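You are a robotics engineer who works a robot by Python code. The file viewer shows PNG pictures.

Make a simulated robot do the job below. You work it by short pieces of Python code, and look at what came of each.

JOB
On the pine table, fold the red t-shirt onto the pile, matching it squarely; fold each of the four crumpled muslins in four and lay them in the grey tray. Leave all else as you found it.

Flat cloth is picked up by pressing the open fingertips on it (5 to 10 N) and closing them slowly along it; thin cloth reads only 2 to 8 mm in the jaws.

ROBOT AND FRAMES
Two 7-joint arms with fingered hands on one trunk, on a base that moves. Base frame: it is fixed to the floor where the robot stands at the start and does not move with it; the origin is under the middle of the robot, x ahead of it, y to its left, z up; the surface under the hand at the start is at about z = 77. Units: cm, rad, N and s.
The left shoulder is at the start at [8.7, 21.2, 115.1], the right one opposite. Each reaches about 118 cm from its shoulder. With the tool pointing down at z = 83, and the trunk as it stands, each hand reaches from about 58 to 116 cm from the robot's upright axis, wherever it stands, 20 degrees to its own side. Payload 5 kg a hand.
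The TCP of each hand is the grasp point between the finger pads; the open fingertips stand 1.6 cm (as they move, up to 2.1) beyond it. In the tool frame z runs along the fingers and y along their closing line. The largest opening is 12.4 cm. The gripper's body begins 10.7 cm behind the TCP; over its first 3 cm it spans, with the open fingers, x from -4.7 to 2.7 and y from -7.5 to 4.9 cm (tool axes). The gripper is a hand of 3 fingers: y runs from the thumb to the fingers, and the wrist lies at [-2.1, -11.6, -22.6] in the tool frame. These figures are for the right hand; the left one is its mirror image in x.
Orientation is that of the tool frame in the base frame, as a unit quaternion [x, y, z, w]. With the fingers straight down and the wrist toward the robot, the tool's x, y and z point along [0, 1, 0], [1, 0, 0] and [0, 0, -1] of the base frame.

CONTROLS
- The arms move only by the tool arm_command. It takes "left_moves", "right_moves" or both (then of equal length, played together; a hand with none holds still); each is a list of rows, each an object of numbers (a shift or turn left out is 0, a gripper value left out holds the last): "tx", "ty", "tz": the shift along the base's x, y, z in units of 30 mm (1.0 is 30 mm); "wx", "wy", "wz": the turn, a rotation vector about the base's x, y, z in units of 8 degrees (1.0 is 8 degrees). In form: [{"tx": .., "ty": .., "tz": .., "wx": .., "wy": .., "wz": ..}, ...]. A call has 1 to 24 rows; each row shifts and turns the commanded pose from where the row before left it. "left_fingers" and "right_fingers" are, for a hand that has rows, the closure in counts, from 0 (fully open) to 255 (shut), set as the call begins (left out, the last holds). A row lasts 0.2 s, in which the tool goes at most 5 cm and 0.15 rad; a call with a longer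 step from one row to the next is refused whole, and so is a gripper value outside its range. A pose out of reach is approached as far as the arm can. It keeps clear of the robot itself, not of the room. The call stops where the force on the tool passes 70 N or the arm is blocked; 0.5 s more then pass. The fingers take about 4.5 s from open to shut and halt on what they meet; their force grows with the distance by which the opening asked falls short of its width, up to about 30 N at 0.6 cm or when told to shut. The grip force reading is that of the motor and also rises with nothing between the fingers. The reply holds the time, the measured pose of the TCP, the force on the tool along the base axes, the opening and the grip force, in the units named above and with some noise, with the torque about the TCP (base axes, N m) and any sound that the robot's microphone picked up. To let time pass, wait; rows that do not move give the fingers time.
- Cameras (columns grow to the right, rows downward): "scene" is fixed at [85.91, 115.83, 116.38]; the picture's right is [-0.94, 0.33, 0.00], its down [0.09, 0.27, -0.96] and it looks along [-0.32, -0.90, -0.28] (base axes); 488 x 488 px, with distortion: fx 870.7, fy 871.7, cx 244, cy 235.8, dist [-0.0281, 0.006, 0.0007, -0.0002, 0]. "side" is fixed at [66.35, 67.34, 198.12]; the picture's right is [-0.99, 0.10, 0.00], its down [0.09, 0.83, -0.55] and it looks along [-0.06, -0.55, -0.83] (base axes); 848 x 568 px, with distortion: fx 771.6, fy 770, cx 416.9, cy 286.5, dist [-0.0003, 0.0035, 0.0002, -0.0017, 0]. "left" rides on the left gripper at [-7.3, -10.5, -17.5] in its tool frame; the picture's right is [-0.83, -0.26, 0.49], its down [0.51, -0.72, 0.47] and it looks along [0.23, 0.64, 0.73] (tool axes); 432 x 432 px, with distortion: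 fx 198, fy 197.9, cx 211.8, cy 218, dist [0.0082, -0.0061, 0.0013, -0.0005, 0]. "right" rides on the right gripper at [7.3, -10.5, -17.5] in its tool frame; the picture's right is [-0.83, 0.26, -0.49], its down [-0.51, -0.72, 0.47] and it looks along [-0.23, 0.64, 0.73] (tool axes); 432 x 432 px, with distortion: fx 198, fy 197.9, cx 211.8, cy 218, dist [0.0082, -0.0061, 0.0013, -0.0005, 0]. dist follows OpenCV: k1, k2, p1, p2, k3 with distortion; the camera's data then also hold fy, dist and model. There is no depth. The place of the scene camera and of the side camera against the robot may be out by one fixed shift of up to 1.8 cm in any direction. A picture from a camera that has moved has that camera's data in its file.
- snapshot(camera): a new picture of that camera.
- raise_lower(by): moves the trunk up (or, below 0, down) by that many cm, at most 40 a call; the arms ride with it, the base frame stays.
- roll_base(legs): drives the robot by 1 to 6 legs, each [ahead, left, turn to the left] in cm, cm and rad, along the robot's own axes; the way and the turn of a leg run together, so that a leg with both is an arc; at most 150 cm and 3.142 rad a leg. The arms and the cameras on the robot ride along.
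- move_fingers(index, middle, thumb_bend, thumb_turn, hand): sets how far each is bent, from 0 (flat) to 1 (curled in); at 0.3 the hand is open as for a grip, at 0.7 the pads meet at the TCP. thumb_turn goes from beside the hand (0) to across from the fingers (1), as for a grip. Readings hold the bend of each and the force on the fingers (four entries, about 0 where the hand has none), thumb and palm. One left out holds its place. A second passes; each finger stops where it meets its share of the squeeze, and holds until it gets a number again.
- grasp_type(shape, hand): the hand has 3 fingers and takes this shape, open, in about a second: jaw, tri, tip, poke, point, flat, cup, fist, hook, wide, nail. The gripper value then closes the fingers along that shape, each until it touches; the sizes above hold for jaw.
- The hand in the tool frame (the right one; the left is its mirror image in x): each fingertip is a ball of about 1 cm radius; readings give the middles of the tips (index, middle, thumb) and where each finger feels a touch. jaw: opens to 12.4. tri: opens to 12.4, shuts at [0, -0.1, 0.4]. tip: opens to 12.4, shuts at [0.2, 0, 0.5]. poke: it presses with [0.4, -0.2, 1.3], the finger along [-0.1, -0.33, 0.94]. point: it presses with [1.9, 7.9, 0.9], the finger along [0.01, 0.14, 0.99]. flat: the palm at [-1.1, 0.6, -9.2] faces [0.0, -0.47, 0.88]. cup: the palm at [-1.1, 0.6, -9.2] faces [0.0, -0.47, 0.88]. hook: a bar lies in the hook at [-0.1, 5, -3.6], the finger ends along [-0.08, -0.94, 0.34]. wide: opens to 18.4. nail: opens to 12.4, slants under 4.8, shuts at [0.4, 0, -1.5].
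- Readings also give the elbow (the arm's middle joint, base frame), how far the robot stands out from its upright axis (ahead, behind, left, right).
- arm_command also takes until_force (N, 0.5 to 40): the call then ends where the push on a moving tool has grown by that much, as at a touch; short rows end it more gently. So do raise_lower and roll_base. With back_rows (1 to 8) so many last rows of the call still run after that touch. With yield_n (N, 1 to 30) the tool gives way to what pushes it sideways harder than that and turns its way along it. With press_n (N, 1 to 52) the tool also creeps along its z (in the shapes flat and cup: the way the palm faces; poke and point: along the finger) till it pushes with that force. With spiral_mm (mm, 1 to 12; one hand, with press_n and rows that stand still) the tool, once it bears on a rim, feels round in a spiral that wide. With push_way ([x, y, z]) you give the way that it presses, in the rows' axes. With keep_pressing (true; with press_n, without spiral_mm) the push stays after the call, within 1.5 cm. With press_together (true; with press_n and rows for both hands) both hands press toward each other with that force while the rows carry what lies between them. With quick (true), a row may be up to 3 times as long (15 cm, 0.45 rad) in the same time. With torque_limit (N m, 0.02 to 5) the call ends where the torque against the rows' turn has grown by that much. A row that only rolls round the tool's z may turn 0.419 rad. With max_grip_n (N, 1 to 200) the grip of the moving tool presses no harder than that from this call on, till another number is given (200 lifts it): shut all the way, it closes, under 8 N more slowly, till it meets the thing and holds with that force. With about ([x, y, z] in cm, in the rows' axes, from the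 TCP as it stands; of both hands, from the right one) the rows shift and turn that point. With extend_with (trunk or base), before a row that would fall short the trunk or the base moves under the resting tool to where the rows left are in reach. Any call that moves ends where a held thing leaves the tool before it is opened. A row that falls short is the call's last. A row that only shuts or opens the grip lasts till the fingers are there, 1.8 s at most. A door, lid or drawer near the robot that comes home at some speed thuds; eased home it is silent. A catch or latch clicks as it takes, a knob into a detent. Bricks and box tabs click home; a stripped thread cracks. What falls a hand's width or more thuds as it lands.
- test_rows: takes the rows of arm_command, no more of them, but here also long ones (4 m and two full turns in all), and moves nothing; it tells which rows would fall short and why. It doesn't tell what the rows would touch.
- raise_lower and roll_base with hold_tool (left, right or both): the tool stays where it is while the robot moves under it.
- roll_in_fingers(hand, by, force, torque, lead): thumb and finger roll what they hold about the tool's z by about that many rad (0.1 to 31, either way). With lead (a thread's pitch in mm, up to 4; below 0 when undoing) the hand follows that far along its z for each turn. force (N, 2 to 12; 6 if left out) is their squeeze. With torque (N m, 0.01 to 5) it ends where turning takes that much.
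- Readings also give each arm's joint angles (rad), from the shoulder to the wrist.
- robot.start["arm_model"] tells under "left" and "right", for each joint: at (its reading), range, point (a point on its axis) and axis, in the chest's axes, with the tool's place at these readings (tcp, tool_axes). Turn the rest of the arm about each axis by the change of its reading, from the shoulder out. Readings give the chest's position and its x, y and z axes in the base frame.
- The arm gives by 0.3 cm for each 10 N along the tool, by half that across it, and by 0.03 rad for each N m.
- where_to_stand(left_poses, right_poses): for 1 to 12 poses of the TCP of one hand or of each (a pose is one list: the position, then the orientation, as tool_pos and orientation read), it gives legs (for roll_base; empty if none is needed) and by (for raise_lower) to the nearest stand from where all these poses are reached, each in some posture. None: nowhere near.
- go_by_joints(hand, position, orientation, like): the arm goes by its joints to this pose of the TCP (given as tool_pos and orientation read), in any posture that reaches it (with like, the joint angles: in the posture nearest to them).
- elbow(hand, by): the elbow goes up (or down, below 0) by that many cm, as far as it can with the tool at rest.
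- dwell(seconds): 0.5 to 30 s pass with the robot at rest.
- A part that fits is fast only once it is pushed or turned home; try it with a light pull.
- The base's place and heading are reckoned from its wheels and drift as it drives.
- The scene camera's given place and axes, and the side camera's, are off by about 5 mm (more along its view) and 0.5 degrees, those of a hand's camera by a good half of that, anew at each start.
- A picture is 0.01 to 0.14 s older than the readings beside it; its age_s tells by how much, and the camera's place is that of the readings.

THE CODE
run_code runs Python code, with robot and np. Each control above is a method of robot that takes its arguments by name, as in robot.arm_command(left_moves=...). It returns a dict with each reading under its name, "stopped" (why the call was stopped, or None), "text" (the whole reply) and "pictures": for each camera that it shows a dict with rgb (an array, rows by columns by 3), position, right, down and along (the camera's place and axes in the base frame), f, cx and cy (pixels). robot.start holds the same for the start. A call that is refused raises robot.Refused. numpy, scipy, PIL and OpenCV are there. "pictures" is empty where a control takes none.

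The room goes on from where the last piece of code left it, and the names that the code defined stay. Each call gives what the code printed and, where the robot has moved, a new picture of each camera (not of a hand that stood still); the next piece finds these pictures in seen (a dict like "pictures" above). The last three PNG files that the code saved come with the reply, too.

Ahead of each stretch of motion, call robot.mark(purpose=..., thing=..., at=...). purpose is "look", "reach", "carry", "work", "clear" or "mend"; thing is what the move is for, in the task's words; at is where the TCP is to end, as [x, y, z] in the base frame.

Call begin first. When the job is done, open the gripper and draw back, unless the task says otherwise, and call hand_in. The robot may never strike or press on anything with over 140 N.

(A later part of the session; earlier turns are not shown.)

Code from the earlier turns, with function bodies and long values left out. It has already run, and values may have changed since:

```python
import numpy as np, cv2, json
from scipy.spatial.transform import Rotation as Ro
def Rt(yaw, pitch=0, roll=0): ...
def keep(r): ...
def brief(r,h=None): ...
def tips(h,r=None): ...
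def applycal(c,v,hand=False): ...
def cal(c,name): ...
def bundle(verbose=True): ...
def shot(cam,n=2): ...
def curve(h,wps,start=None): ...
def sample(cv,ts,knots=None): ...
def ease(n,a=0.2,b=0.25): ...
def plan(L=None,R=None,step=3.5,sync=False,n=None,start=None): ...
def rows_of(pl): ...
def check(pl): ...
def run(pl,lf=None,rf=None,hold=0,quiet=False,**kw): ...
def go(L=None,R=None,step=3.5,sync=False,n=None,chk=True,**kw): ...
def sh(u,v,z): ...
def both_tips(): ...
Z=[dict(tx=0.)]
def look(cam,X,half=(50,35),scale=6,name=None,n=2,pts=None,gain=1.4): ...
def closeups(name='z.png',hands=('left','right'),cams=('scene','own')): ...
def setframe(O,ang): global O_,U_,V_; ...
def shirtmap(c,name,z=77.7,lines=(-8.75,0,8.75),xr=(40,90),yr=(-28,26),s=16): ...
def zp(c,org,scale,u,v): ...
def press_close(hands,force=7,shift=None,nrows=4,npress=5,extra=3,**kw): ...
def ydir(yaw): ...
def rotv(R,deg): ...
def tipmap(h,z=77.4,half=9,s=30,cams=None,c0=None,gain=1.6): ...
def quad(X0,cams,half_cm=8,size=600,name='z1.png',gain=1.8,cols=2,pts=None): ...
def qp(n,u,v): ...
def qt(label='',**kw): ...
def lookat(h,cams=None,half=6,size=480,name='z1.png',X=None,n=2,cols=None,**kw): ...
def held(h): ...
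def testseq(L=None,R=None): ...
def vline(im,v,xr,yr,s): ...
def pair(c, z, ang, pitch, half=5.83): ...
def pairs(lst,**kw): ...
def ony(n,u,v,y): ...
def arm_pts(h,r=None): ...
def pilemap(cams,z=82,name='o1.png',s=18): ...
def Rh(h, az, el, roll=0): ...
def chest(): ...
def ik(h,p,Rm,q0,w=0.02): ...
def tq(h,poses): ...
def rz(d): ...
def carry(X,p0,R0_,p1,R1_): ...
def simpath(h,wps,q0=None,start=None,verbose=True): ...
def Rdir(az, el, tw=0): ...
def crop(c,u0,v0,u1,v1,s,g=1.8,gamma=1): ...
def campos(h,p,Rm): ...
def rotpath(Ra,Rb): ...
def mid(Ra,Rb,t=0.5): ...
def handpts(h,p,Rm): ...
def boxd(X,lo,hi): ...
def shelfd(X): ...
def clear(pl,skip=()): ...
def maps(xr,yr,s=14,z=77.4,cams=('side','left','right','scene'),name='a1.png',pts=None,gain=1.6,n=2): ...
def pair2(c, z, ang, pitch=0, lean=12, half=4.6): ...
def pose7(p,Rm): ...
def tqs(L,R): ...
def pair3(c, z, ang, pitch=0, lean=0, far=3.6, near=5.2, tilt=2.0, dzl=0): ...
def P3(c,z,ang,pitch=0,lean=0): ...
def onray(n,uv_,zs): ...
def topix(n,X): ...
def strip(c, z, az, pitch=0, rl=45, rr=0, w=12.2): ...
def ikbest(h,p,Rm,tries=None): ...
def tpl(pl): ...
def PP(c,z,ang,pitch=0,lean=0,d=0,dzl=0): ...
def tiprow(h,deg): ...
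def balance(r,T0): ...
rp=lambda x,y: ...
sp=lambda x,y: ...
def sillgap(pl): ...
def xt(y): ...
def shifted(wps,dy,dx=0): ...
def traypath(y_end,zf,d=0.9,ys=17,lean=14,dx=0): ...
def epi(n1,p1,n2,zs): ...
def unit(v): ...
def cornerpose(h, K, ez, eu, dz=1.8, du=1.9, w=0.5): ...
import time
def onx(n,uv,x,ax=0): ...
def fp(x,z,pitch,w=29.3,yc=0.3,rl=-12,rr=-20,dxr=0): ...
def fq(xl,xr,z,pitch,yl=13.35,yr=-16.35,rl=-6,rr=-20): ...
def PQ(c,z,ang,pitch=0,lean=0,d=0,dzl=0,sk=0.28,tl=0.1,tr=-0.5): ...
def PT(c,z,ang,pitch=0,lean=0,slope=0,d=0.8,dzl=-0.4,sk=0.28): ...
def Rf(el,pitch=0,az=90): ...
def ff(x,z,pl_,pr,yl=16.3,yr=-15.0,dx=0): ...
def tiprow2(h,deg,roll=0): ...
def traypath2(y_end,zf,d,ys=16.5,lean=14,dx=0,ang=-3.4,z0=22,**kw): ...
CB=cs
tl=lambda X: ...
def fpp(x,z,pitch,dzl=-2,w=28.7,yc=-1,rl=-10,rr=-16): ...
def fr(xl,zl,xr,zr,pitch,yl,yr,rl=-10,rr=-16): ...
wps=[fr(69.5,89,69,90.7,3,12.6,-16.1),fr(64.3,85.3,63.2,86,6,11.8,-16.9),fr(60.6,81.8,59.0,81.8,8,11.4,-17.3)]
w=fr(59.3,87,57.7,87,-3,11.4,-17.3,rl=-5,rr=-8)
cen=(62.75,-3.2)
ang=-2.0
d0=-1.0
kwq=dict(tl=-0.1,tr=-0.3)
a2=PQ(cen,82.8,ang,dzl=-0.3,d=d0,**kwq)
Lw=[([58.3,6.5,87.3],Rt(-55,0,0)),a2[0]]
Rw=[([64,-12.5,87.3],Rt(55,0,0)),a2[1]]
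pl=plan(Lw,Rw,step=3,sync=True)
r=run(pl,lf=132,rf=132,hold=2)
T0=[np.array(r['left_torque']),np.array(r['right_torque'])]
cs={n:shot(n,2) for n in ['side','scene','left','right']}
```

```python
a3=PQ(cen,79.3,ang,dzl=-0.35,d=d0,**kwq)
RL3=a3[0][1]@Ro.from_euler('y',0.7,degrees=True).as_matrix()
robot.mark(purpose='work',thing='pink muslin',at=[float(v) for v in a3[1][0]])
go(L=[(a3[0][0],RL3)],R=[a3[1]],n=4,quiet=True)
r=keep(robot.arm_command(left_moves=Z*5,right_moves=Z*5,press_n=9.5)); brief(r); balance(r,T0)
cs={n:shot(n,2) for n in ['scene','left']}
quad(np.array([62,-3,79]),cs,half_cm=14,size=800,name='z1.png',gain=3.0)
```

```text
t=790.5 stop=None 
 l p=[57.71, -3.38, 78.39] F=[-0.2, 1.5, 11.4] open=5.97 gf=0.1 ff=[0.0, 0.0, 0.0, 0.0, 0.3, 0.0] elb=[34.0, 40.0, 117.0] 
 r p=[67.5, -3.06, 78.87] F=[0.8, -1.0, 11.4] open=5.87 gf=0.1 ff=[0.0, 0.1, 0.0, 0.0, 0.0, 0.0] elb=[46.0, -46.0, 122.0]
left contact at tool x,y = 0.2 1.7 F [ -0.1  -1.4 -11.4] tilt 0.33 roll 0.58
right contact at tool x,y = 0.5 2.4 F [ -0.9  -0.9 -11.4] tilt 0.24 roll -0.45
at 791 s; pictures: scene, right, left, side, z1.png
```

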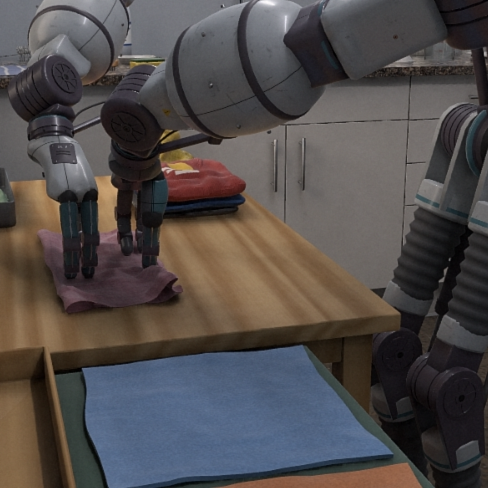

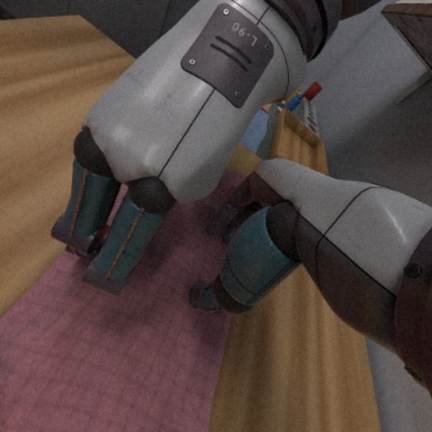

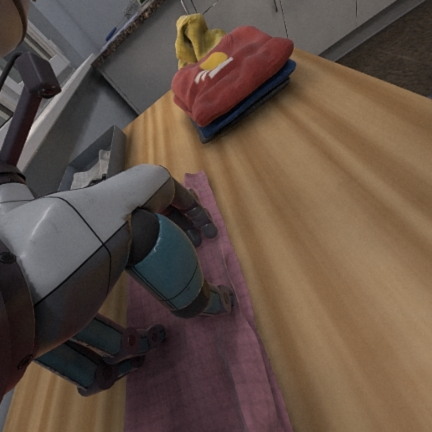

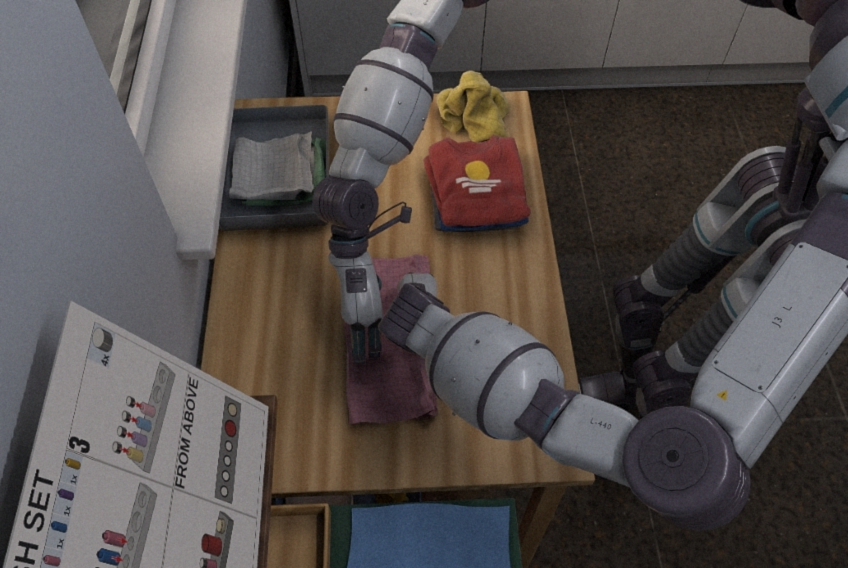

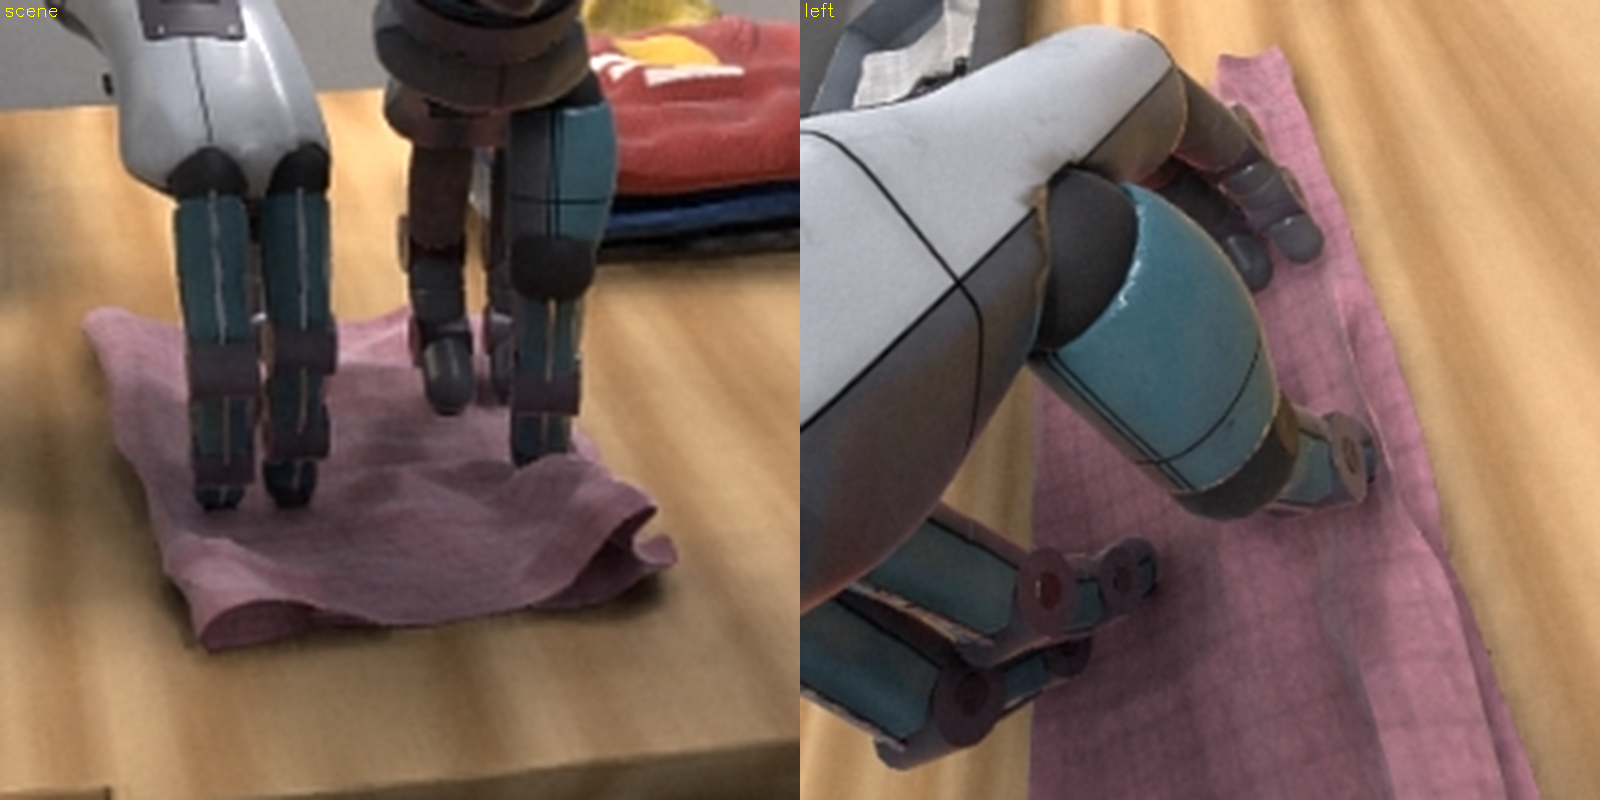

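```python
r=keep(robot.arm_command(left_moves=Z*9,right_moves=[tiprow2('right',-0.08,0)]+Z*8,left_fingers=255,right_fingers=255,press_n=9.5)); brief(r); balance(r,T0)
print(r['left_fingertips'],r['right_fingertips'])
maps((48,78),(-24,18),s=16,name='a1.png',z=78)
cs={n:shot(n,2) for n in ['side','scene','left','right']}
quad(np.array([62.7,-3.2,78.5]),cs,half_cm=14,size=700,name='z1.png',gain=3.0)
```

```text
t=792.9 stop=None 
 l p=[57.72, -3.37, 78.43] F=[-1.3, 1.5, 10.2] open=1.06 gf=0.1 ff=[0.1, 0.1, 0.0, 0.0, 3.8, 0.1] elb=[34.0, 40.0, 117.0] 
 r p=[67.53, -2.98, 78.93] F=[-1.0, 2.4, 10.4] open=0.00 gf=0.0 ff=[0.1, 0.0, 0.0, 0.0, 5.1, 0.0] elb=[46.0, -46.0, 122.0]
left contact at tool x,y = -0.1 -1.6 F [ -1.2  -1.4 -10.2] tilt 0.10 roll 0.69
right contact at tool x,y = -0.1 -0.9 F [  1.    2.4 -10.4] tilt 0.01 roll -0.34
[[-0.84, 1.27, 0.57], [1.49, 1.21, 0.47], [0.03, -1.96, 0.42]] [[0.93, 0.58, 0.63], [-1.58, 0.68, 0.44], [0.11, -1.38, 0.38]]
at 794 s; pictures: scene, right, left, side, a1.png, z1.png
```

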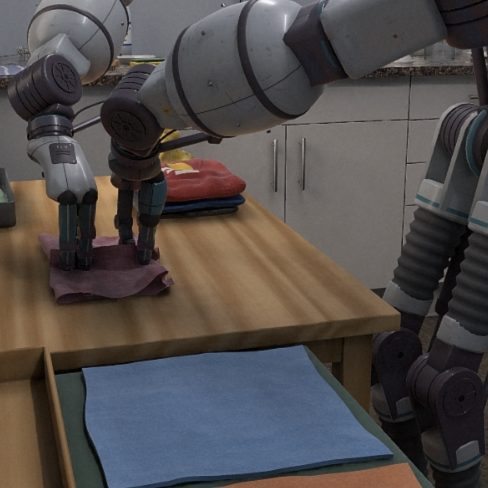

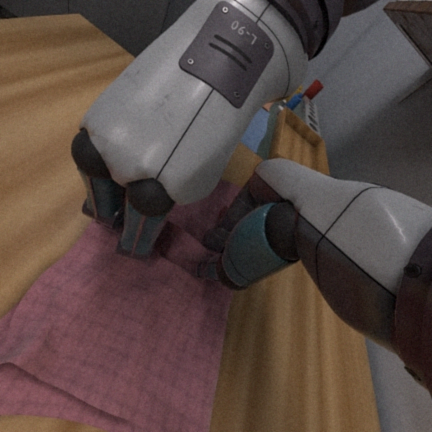

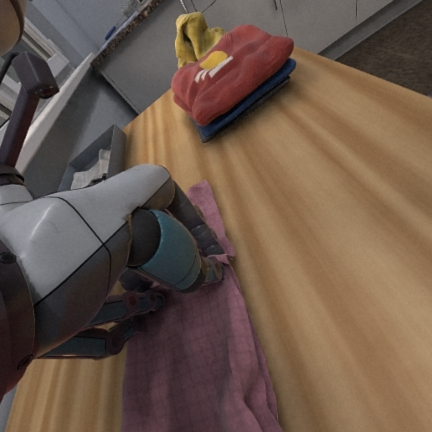

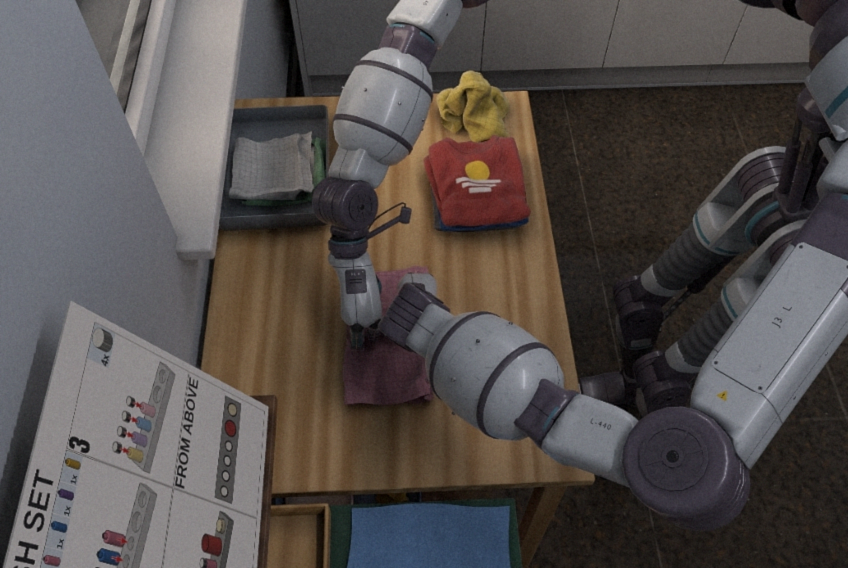

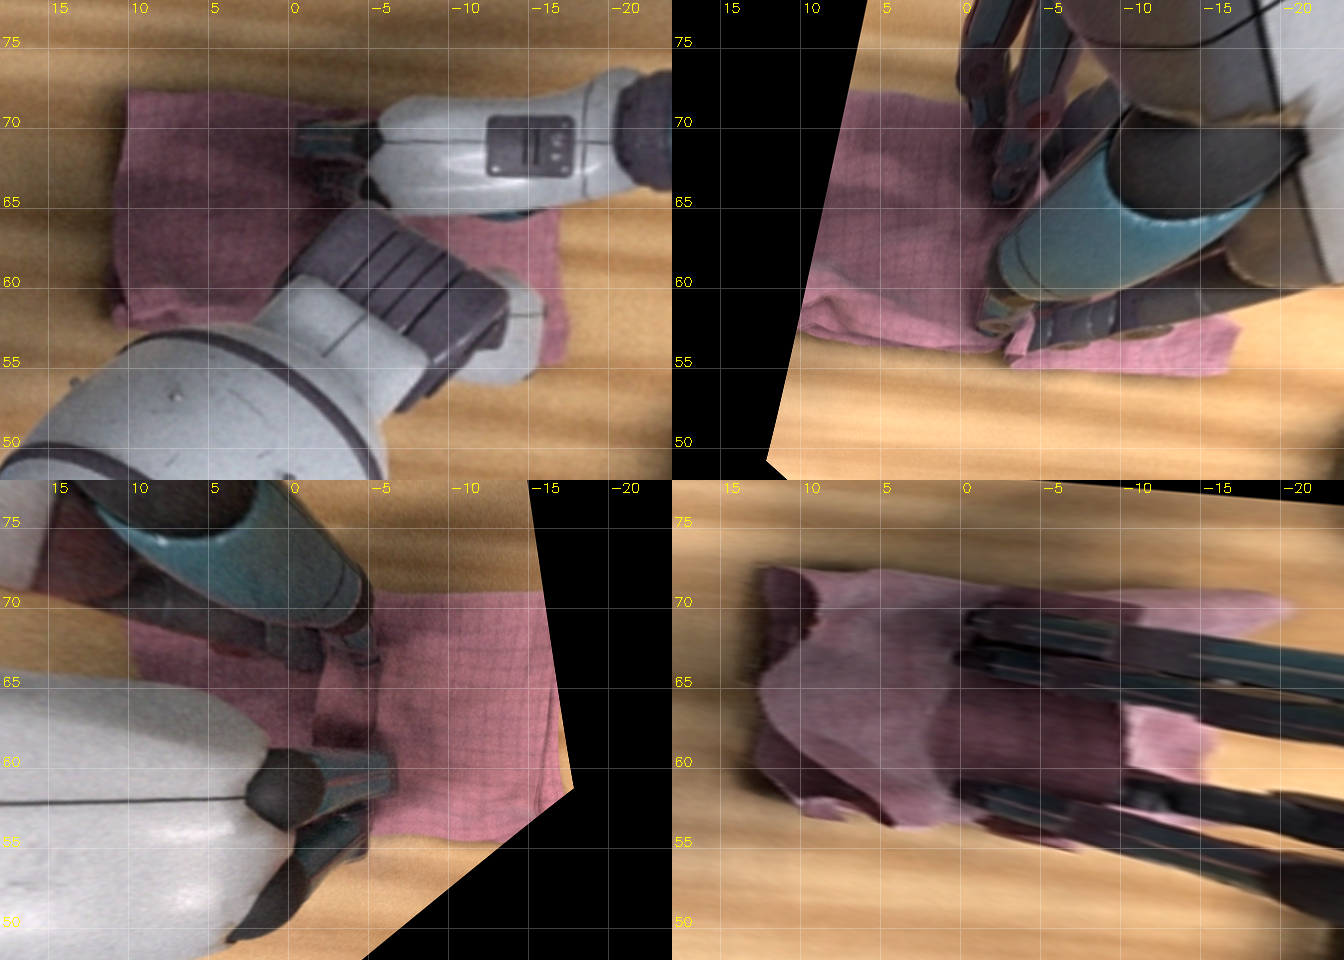

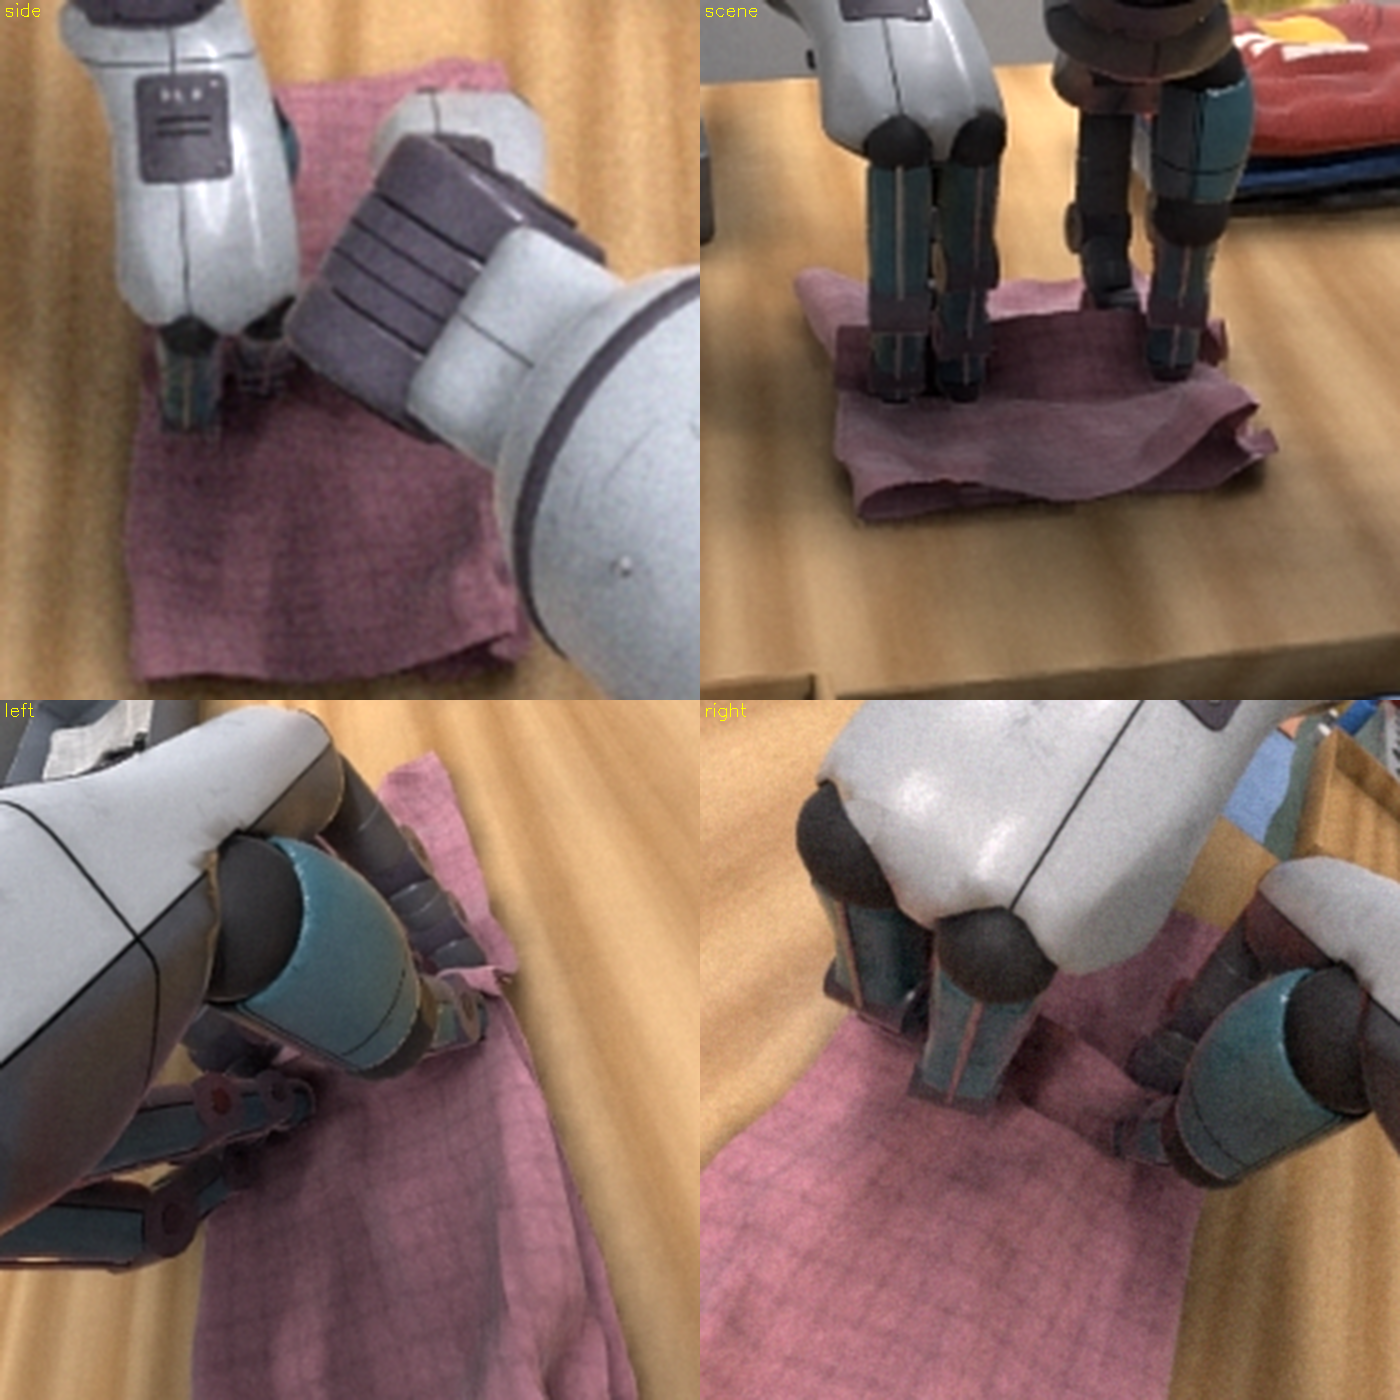

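```python
d1=d0+0.6
a4=PQ(cen,84,ang,dzl=-0.3,d=d1,tl=0,tr=-0.3)
robot.mark(purpose='carry',thing='pink muslin',at=[float(v) for v in a4[1][0]])
r=go(L=[a4[0]],R=[a4[1]],n=6,hold=1)
print(r['left_fingertips'],r['right_fingertips'])
cs={n:shot(n,2) for n in ['side','scene','left','right']}
quad(np.array([62.7,-3.2,80.5]),cs,half_cm=14,size=700,name='z1.png',gain=3.0)
```

```text
t=796.6 stop=None 
 l p=[58.11, -3.22, 83.3] F=[-1.2, 0.6, 0.6] open=0.00 gf=30.0 ff=[0.0, 0.1, 0.0, 0.0, 0.0, 0.0] elb=[34.0, 41.0, 119.0] 
 r p=[67.18, -3.17, 83.55] F=[-0.6, 0.4, 0.4] open=0.00 gf=29.6 ff=[0.0, 0.0, 0.1, 0.0, 0.0, 0.0] elb=[47.0, -48.0, 126.0]
[[-0.75, 0.87, 0.53], [1.66, 0.24, 0.5], [0.0, -1.13, 0.4]] [[0.89, 0.48, 0.56], [-1.58, 0.37, 0.56], [0.13, -1.31, 0.37]]
at 797 s; pictures: scene, right, left, side, z1.png
```

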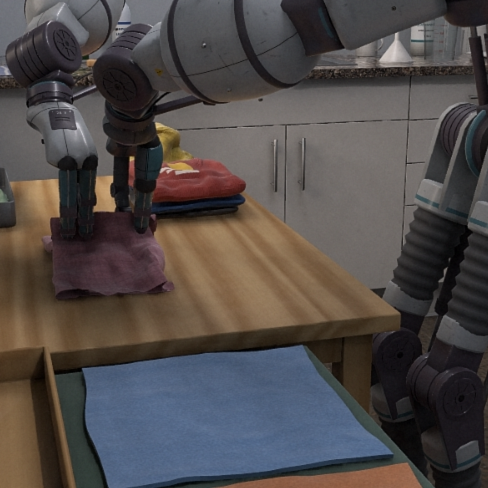

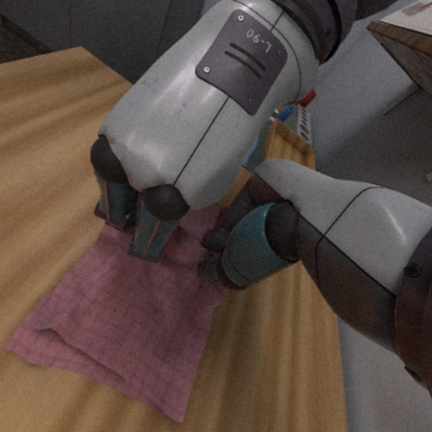

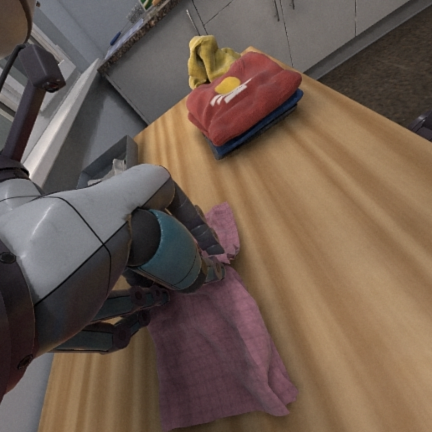

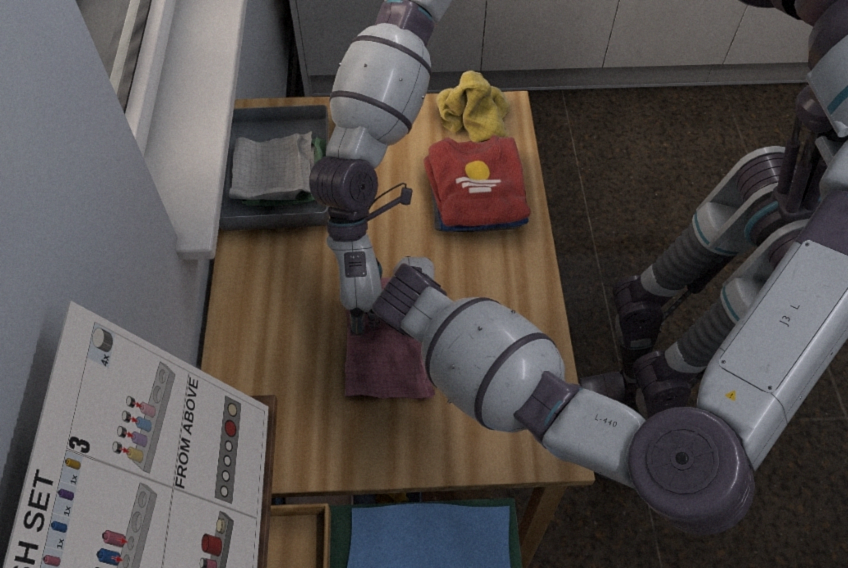

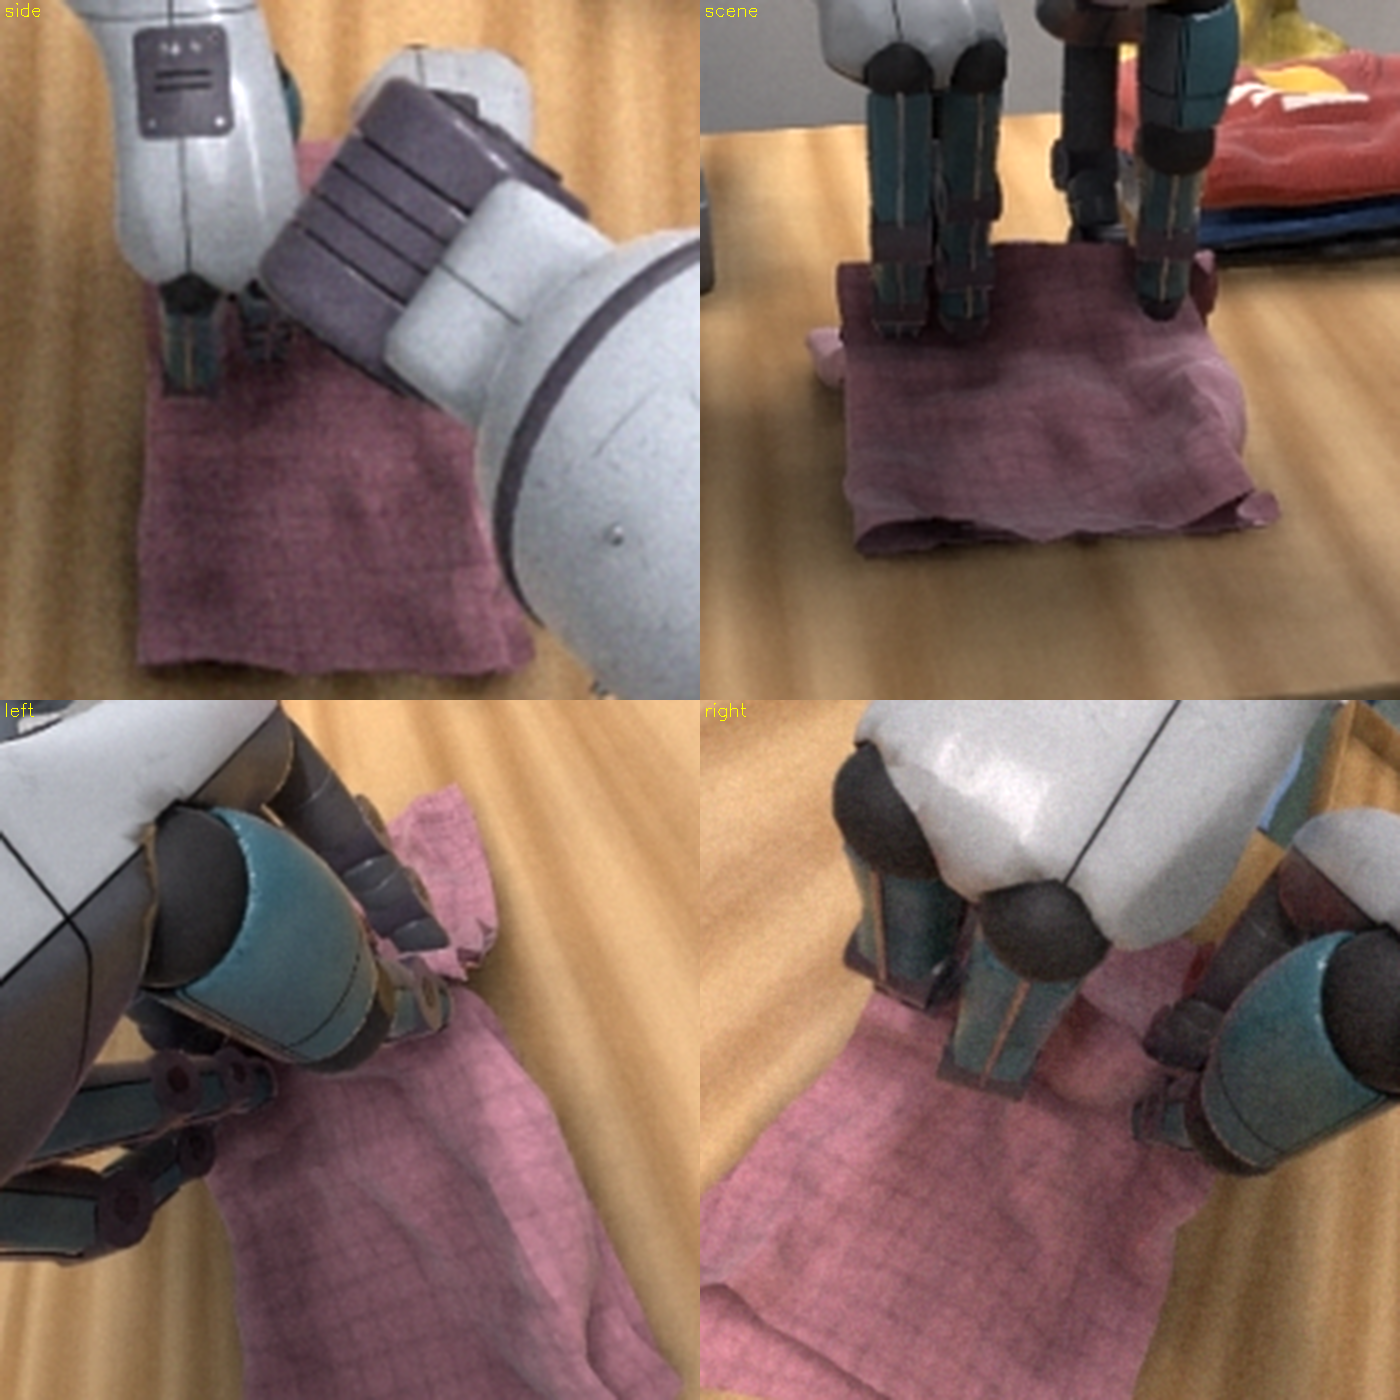

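```python
kq=dict(tl=0,tr=-0.3,dzl=-0.1)
a5=PQ((62.8,-3.3),91,ang,d=d1,**kq)
a6=PQ((64,-6.5),99,-2.3,pitch=2,lean=2,d=d1,**kq)
robot.mark(purpose='carry',thing='pink muslin',at=[float(v) for v in a6[1][0]])
r=go(L=[a5[0],a6[0]],R=[a5[1],a6[1]],step=2.2,sync=True)
time.sleep(2)
cs={n:shot(n,2) for n in ['side','scene','left','right']}
quad(np.array([64,-6.5,91]),cs,half_cm=14,size=700,name='z1.png',gain=3)
```

```text
t=799.3 stop=None 
 l p=[59.26, -6.64, 98.88] F=[-1.1, 0.6, 0.4] open=0.00 gf=30.0 ff=[0.0, 0.0, 0.0, 0.1, 0.0, 0.0] elb=[36.0, 42.0, 125.0] 
 r p=[68.39, -6.4, 98.92] F=[-0.8, 0.3, 0.4] open=0.00 gf=30.0 ff=[0.0, 0.0, 0.1, 0.1, 0.1, 0.0] elb=[46.0, -52.0, 136.0]
at 800 s; pictures: scene, right, left, side, z1.png
```

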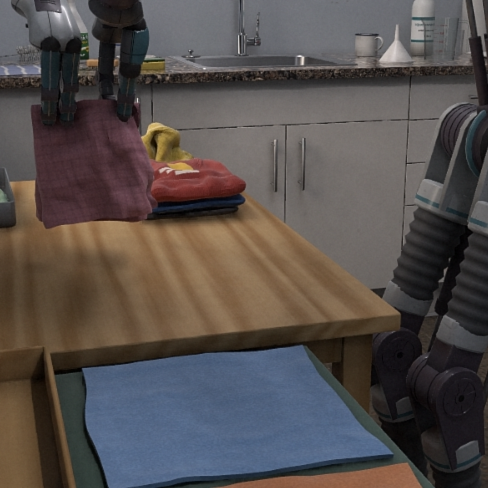

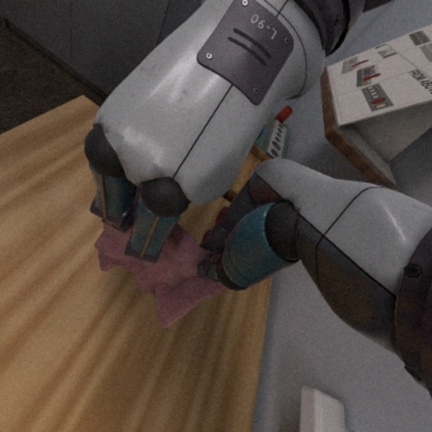

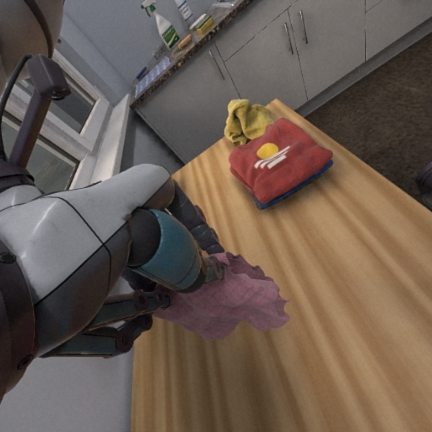

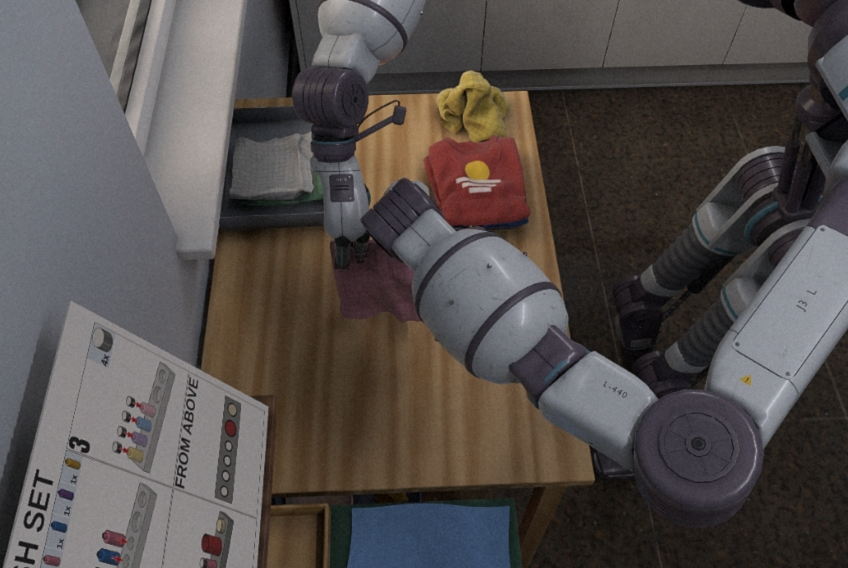

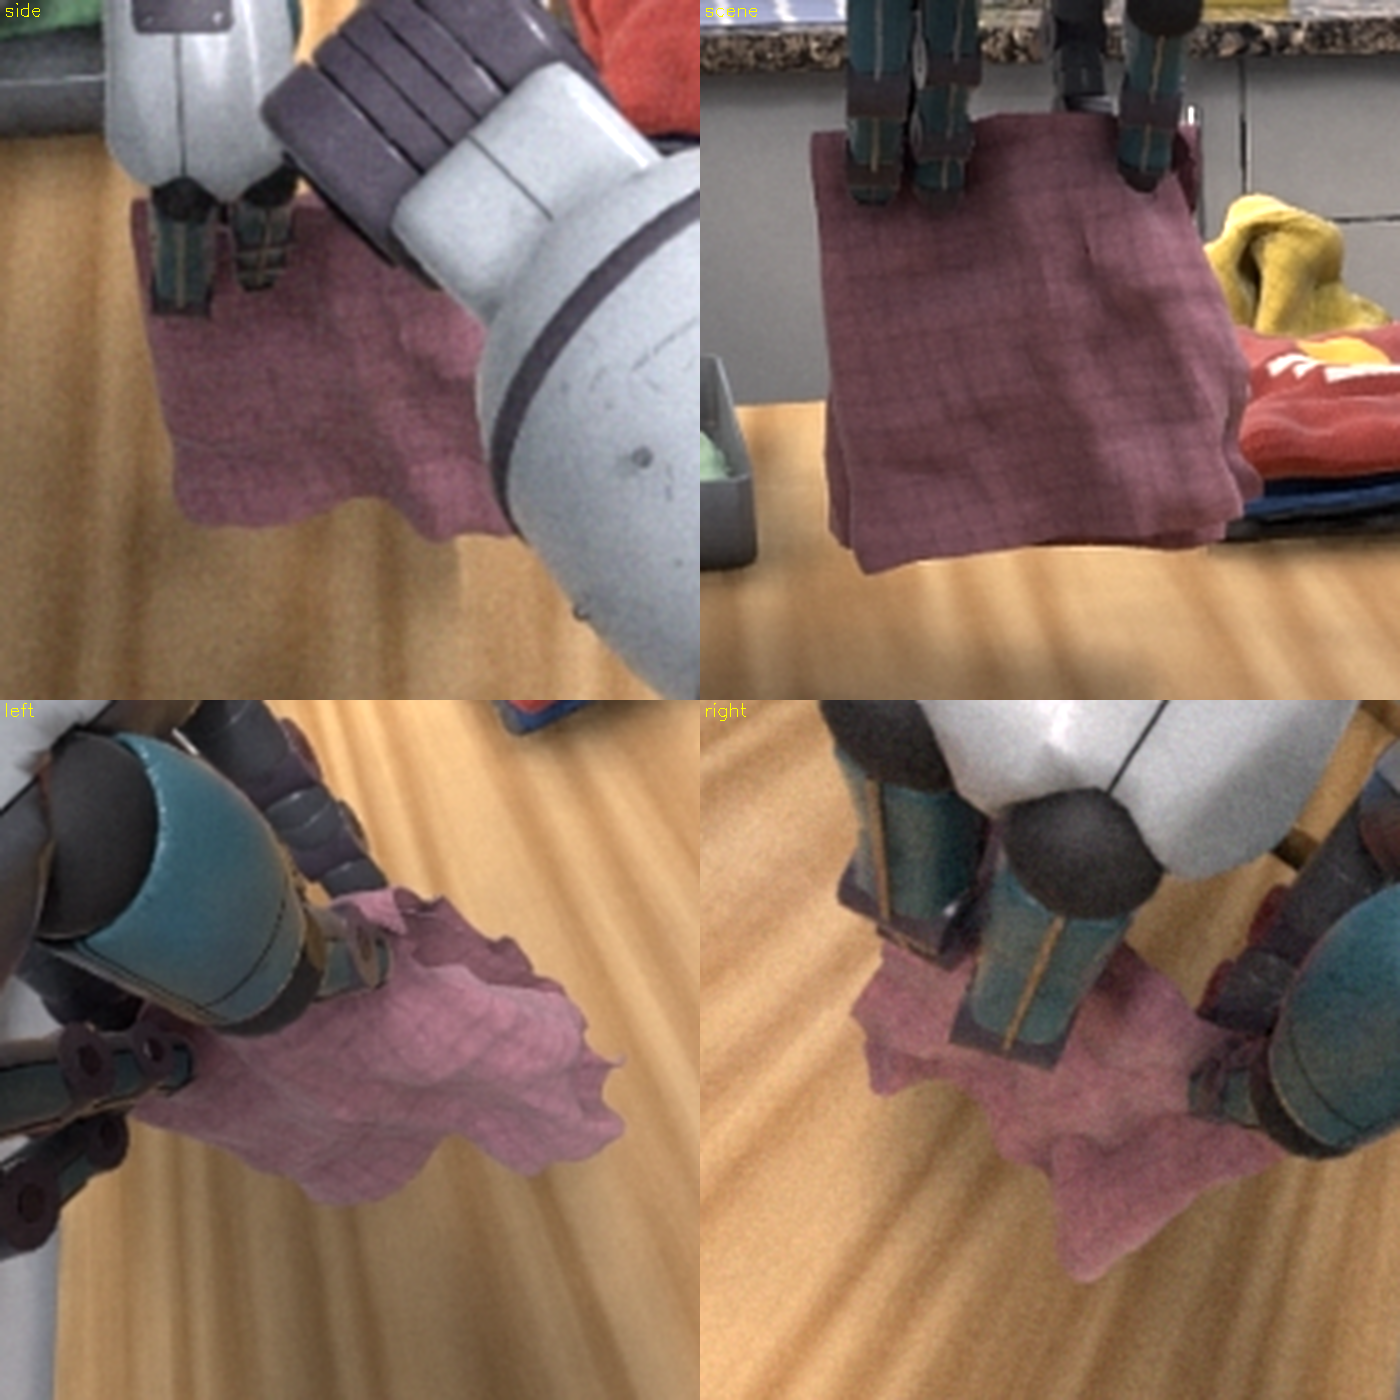

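```python
quad(np.array([83,-44,81]),{'side':CB['side'],'left':CB['left'],'right':CB['right'],'scene':CB['scene']},half_cm=13,size=700,name='z2.png',gain=3)
def laypath(y_end,zf,ze,d,dx,kq,lean=14):
    ys=y_end-16.7
    W1=[((70,-23),zf+23.5,6,6),((xt(-44)-3.5+dx,ys+14),zf+23.5,11,10),((xt(ys)-0.3+dx,ys+1.5),zf+21,19,13),((xt(ys)+dx,ys),zf+17.5,22,lean)]
    W2=[(ys+0.7,zf+14.5,24),(ys+4.8,zf+12.7,28),(ys+9.2,(zf+10.5)*0.7+(ze+6.1)*0.3,32),(ys+13.6,ze+3.1,36),(y_end,ze,38)]
    return [PQ(c,z,-3.4,p,l,d=d,**kq) for c,z,p,l in W1],[PQ((xt(y)+dx,y),z,-3.4,p,lean,d=d,**kq) for y,z,p in W2]
for dx in (-0.45,-0.7):
    s1,s2=laypath(-40.3,79.8,85.6,d1,dx,kq)
    pl=plan([s[0] for s in s1+s2],[s[1] for s in s1+s2],step=2.5,sync=True)
    print(dx,tpl(pl),sillgap(pl))
```

```text
-0.45 OK (1.0, 'right', 38, (-3.7, 2, -3))
-0.7 OK (1.2, 'right', 33, (-3.7, 6.5, -3))
at 800 s; pictures: scene, side, z2.png
```

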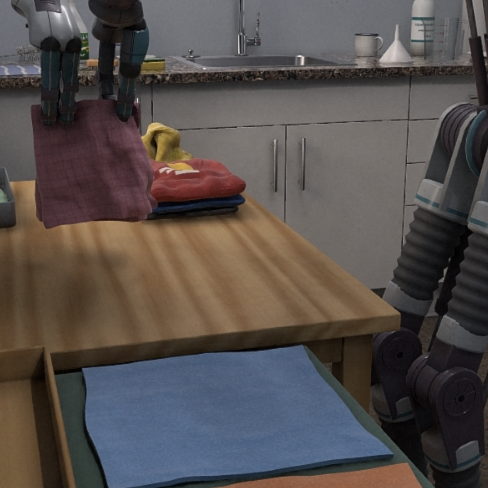

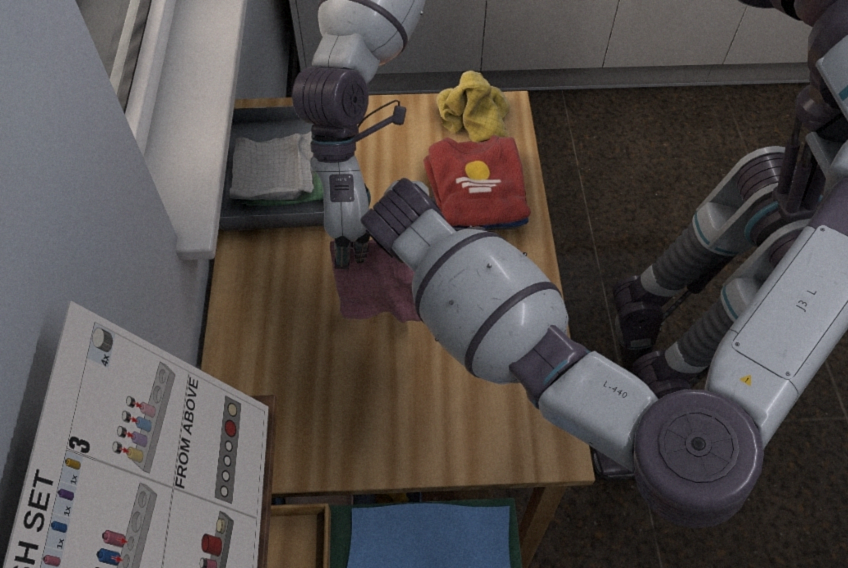

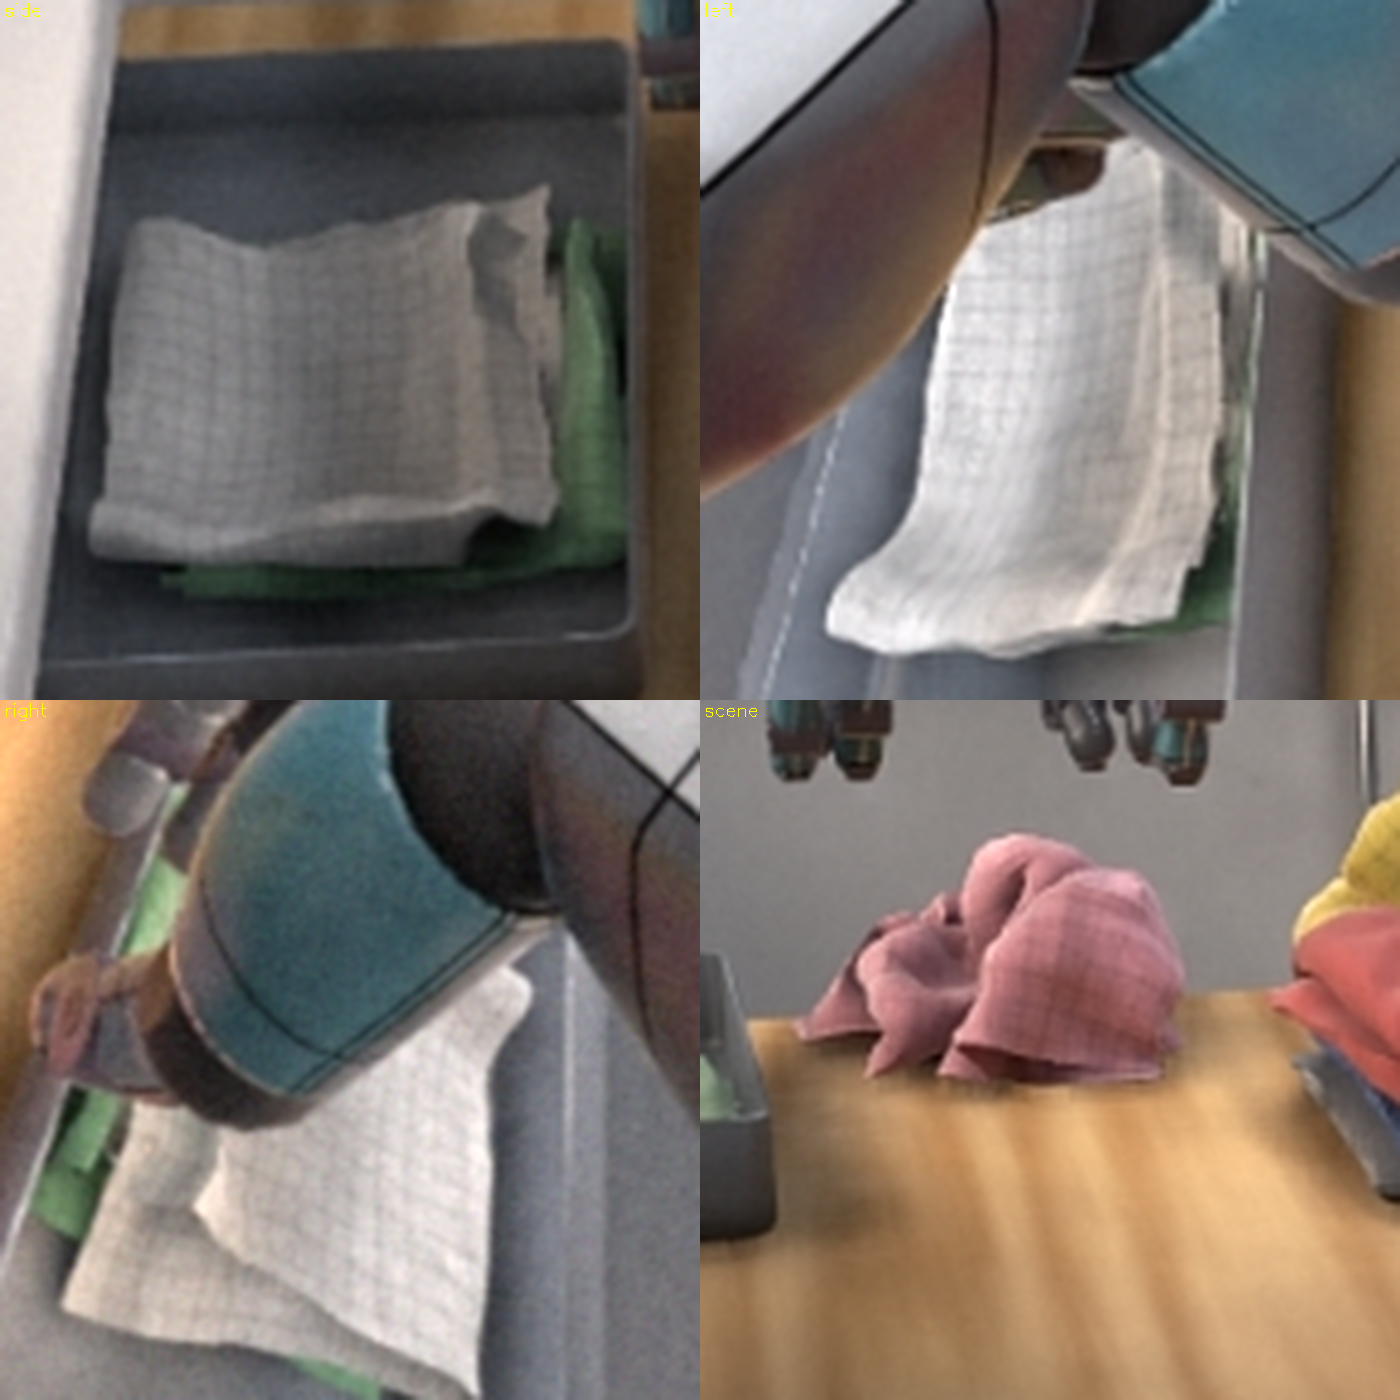

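```python
qt('far crease',side=(92,520),left=(830,620),right=(528,990))
qt('near crease',side=(485,505),left=(1085,605))
qt('near crease corner',side=(552,522),left=(1180,615))
qt('top free corner',side=(472,205),right=(197,1210))
qt('second free corner',side=(548,188),right=(63,1308))
qt('far free corner',side=(133,222),right=(478,1395))
s1,s2=laypath(-40.3,79.8,85.6,d1,-0.6,kq)
robot.mark(purpose='carry',thing='pink muslin',at=[float(v) for v in s2[-1][1][0]])
r=go(L=[s[0] for s in s1],R=[s[1] for s in s1],step=2.6,sync=True)
time.sleep(2)
cs={n:shot(n,2) for n in ['side','left','right']}
quad(np.array([82,-54,86.5]),cs,half_cm=16,size=600,name='z1.png',gain=2.6,cols=3)
```

```text
far crease [ 92.27 -37.04  81.  ] [0.08 0.25 0.3 ]
near crease [ 78.57 -36.06  81.74] [0.36 0.36]
near crease corner [ 76.16 -35.69  80.57] [0.05 0.05]
top free corner [ 78.42 -51.32  80.69] [0.27 0.27]
second free corner [ 75.93 -54.73  78.03] [0.1 0.1]
far free corner [ 91.28 -52.56  79.75] [0.32 0.32]
t=808.3 stop=None 
 l p=[76.78, -56.99, 97.33] F=[-1.0, 0.8, 0.4] open=0.00 gf=30.3 ff=[0.1, 0.0, 0.0, 0.1, 0.1, 0.0] elb=[45.0, -5.0, 121.0] 
 r p=[85.93, -57.02, 97.36] F=[-0.6, 0.6, 0.7] open=0.00 gf=30.6 ff=[0.0, 0.0, 0.0, 0.1, 0.0, 0.0] elb=[40.0, -63.0, 134.0]
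at 809 s; pictures: scene, right, left, side, z1.png
```

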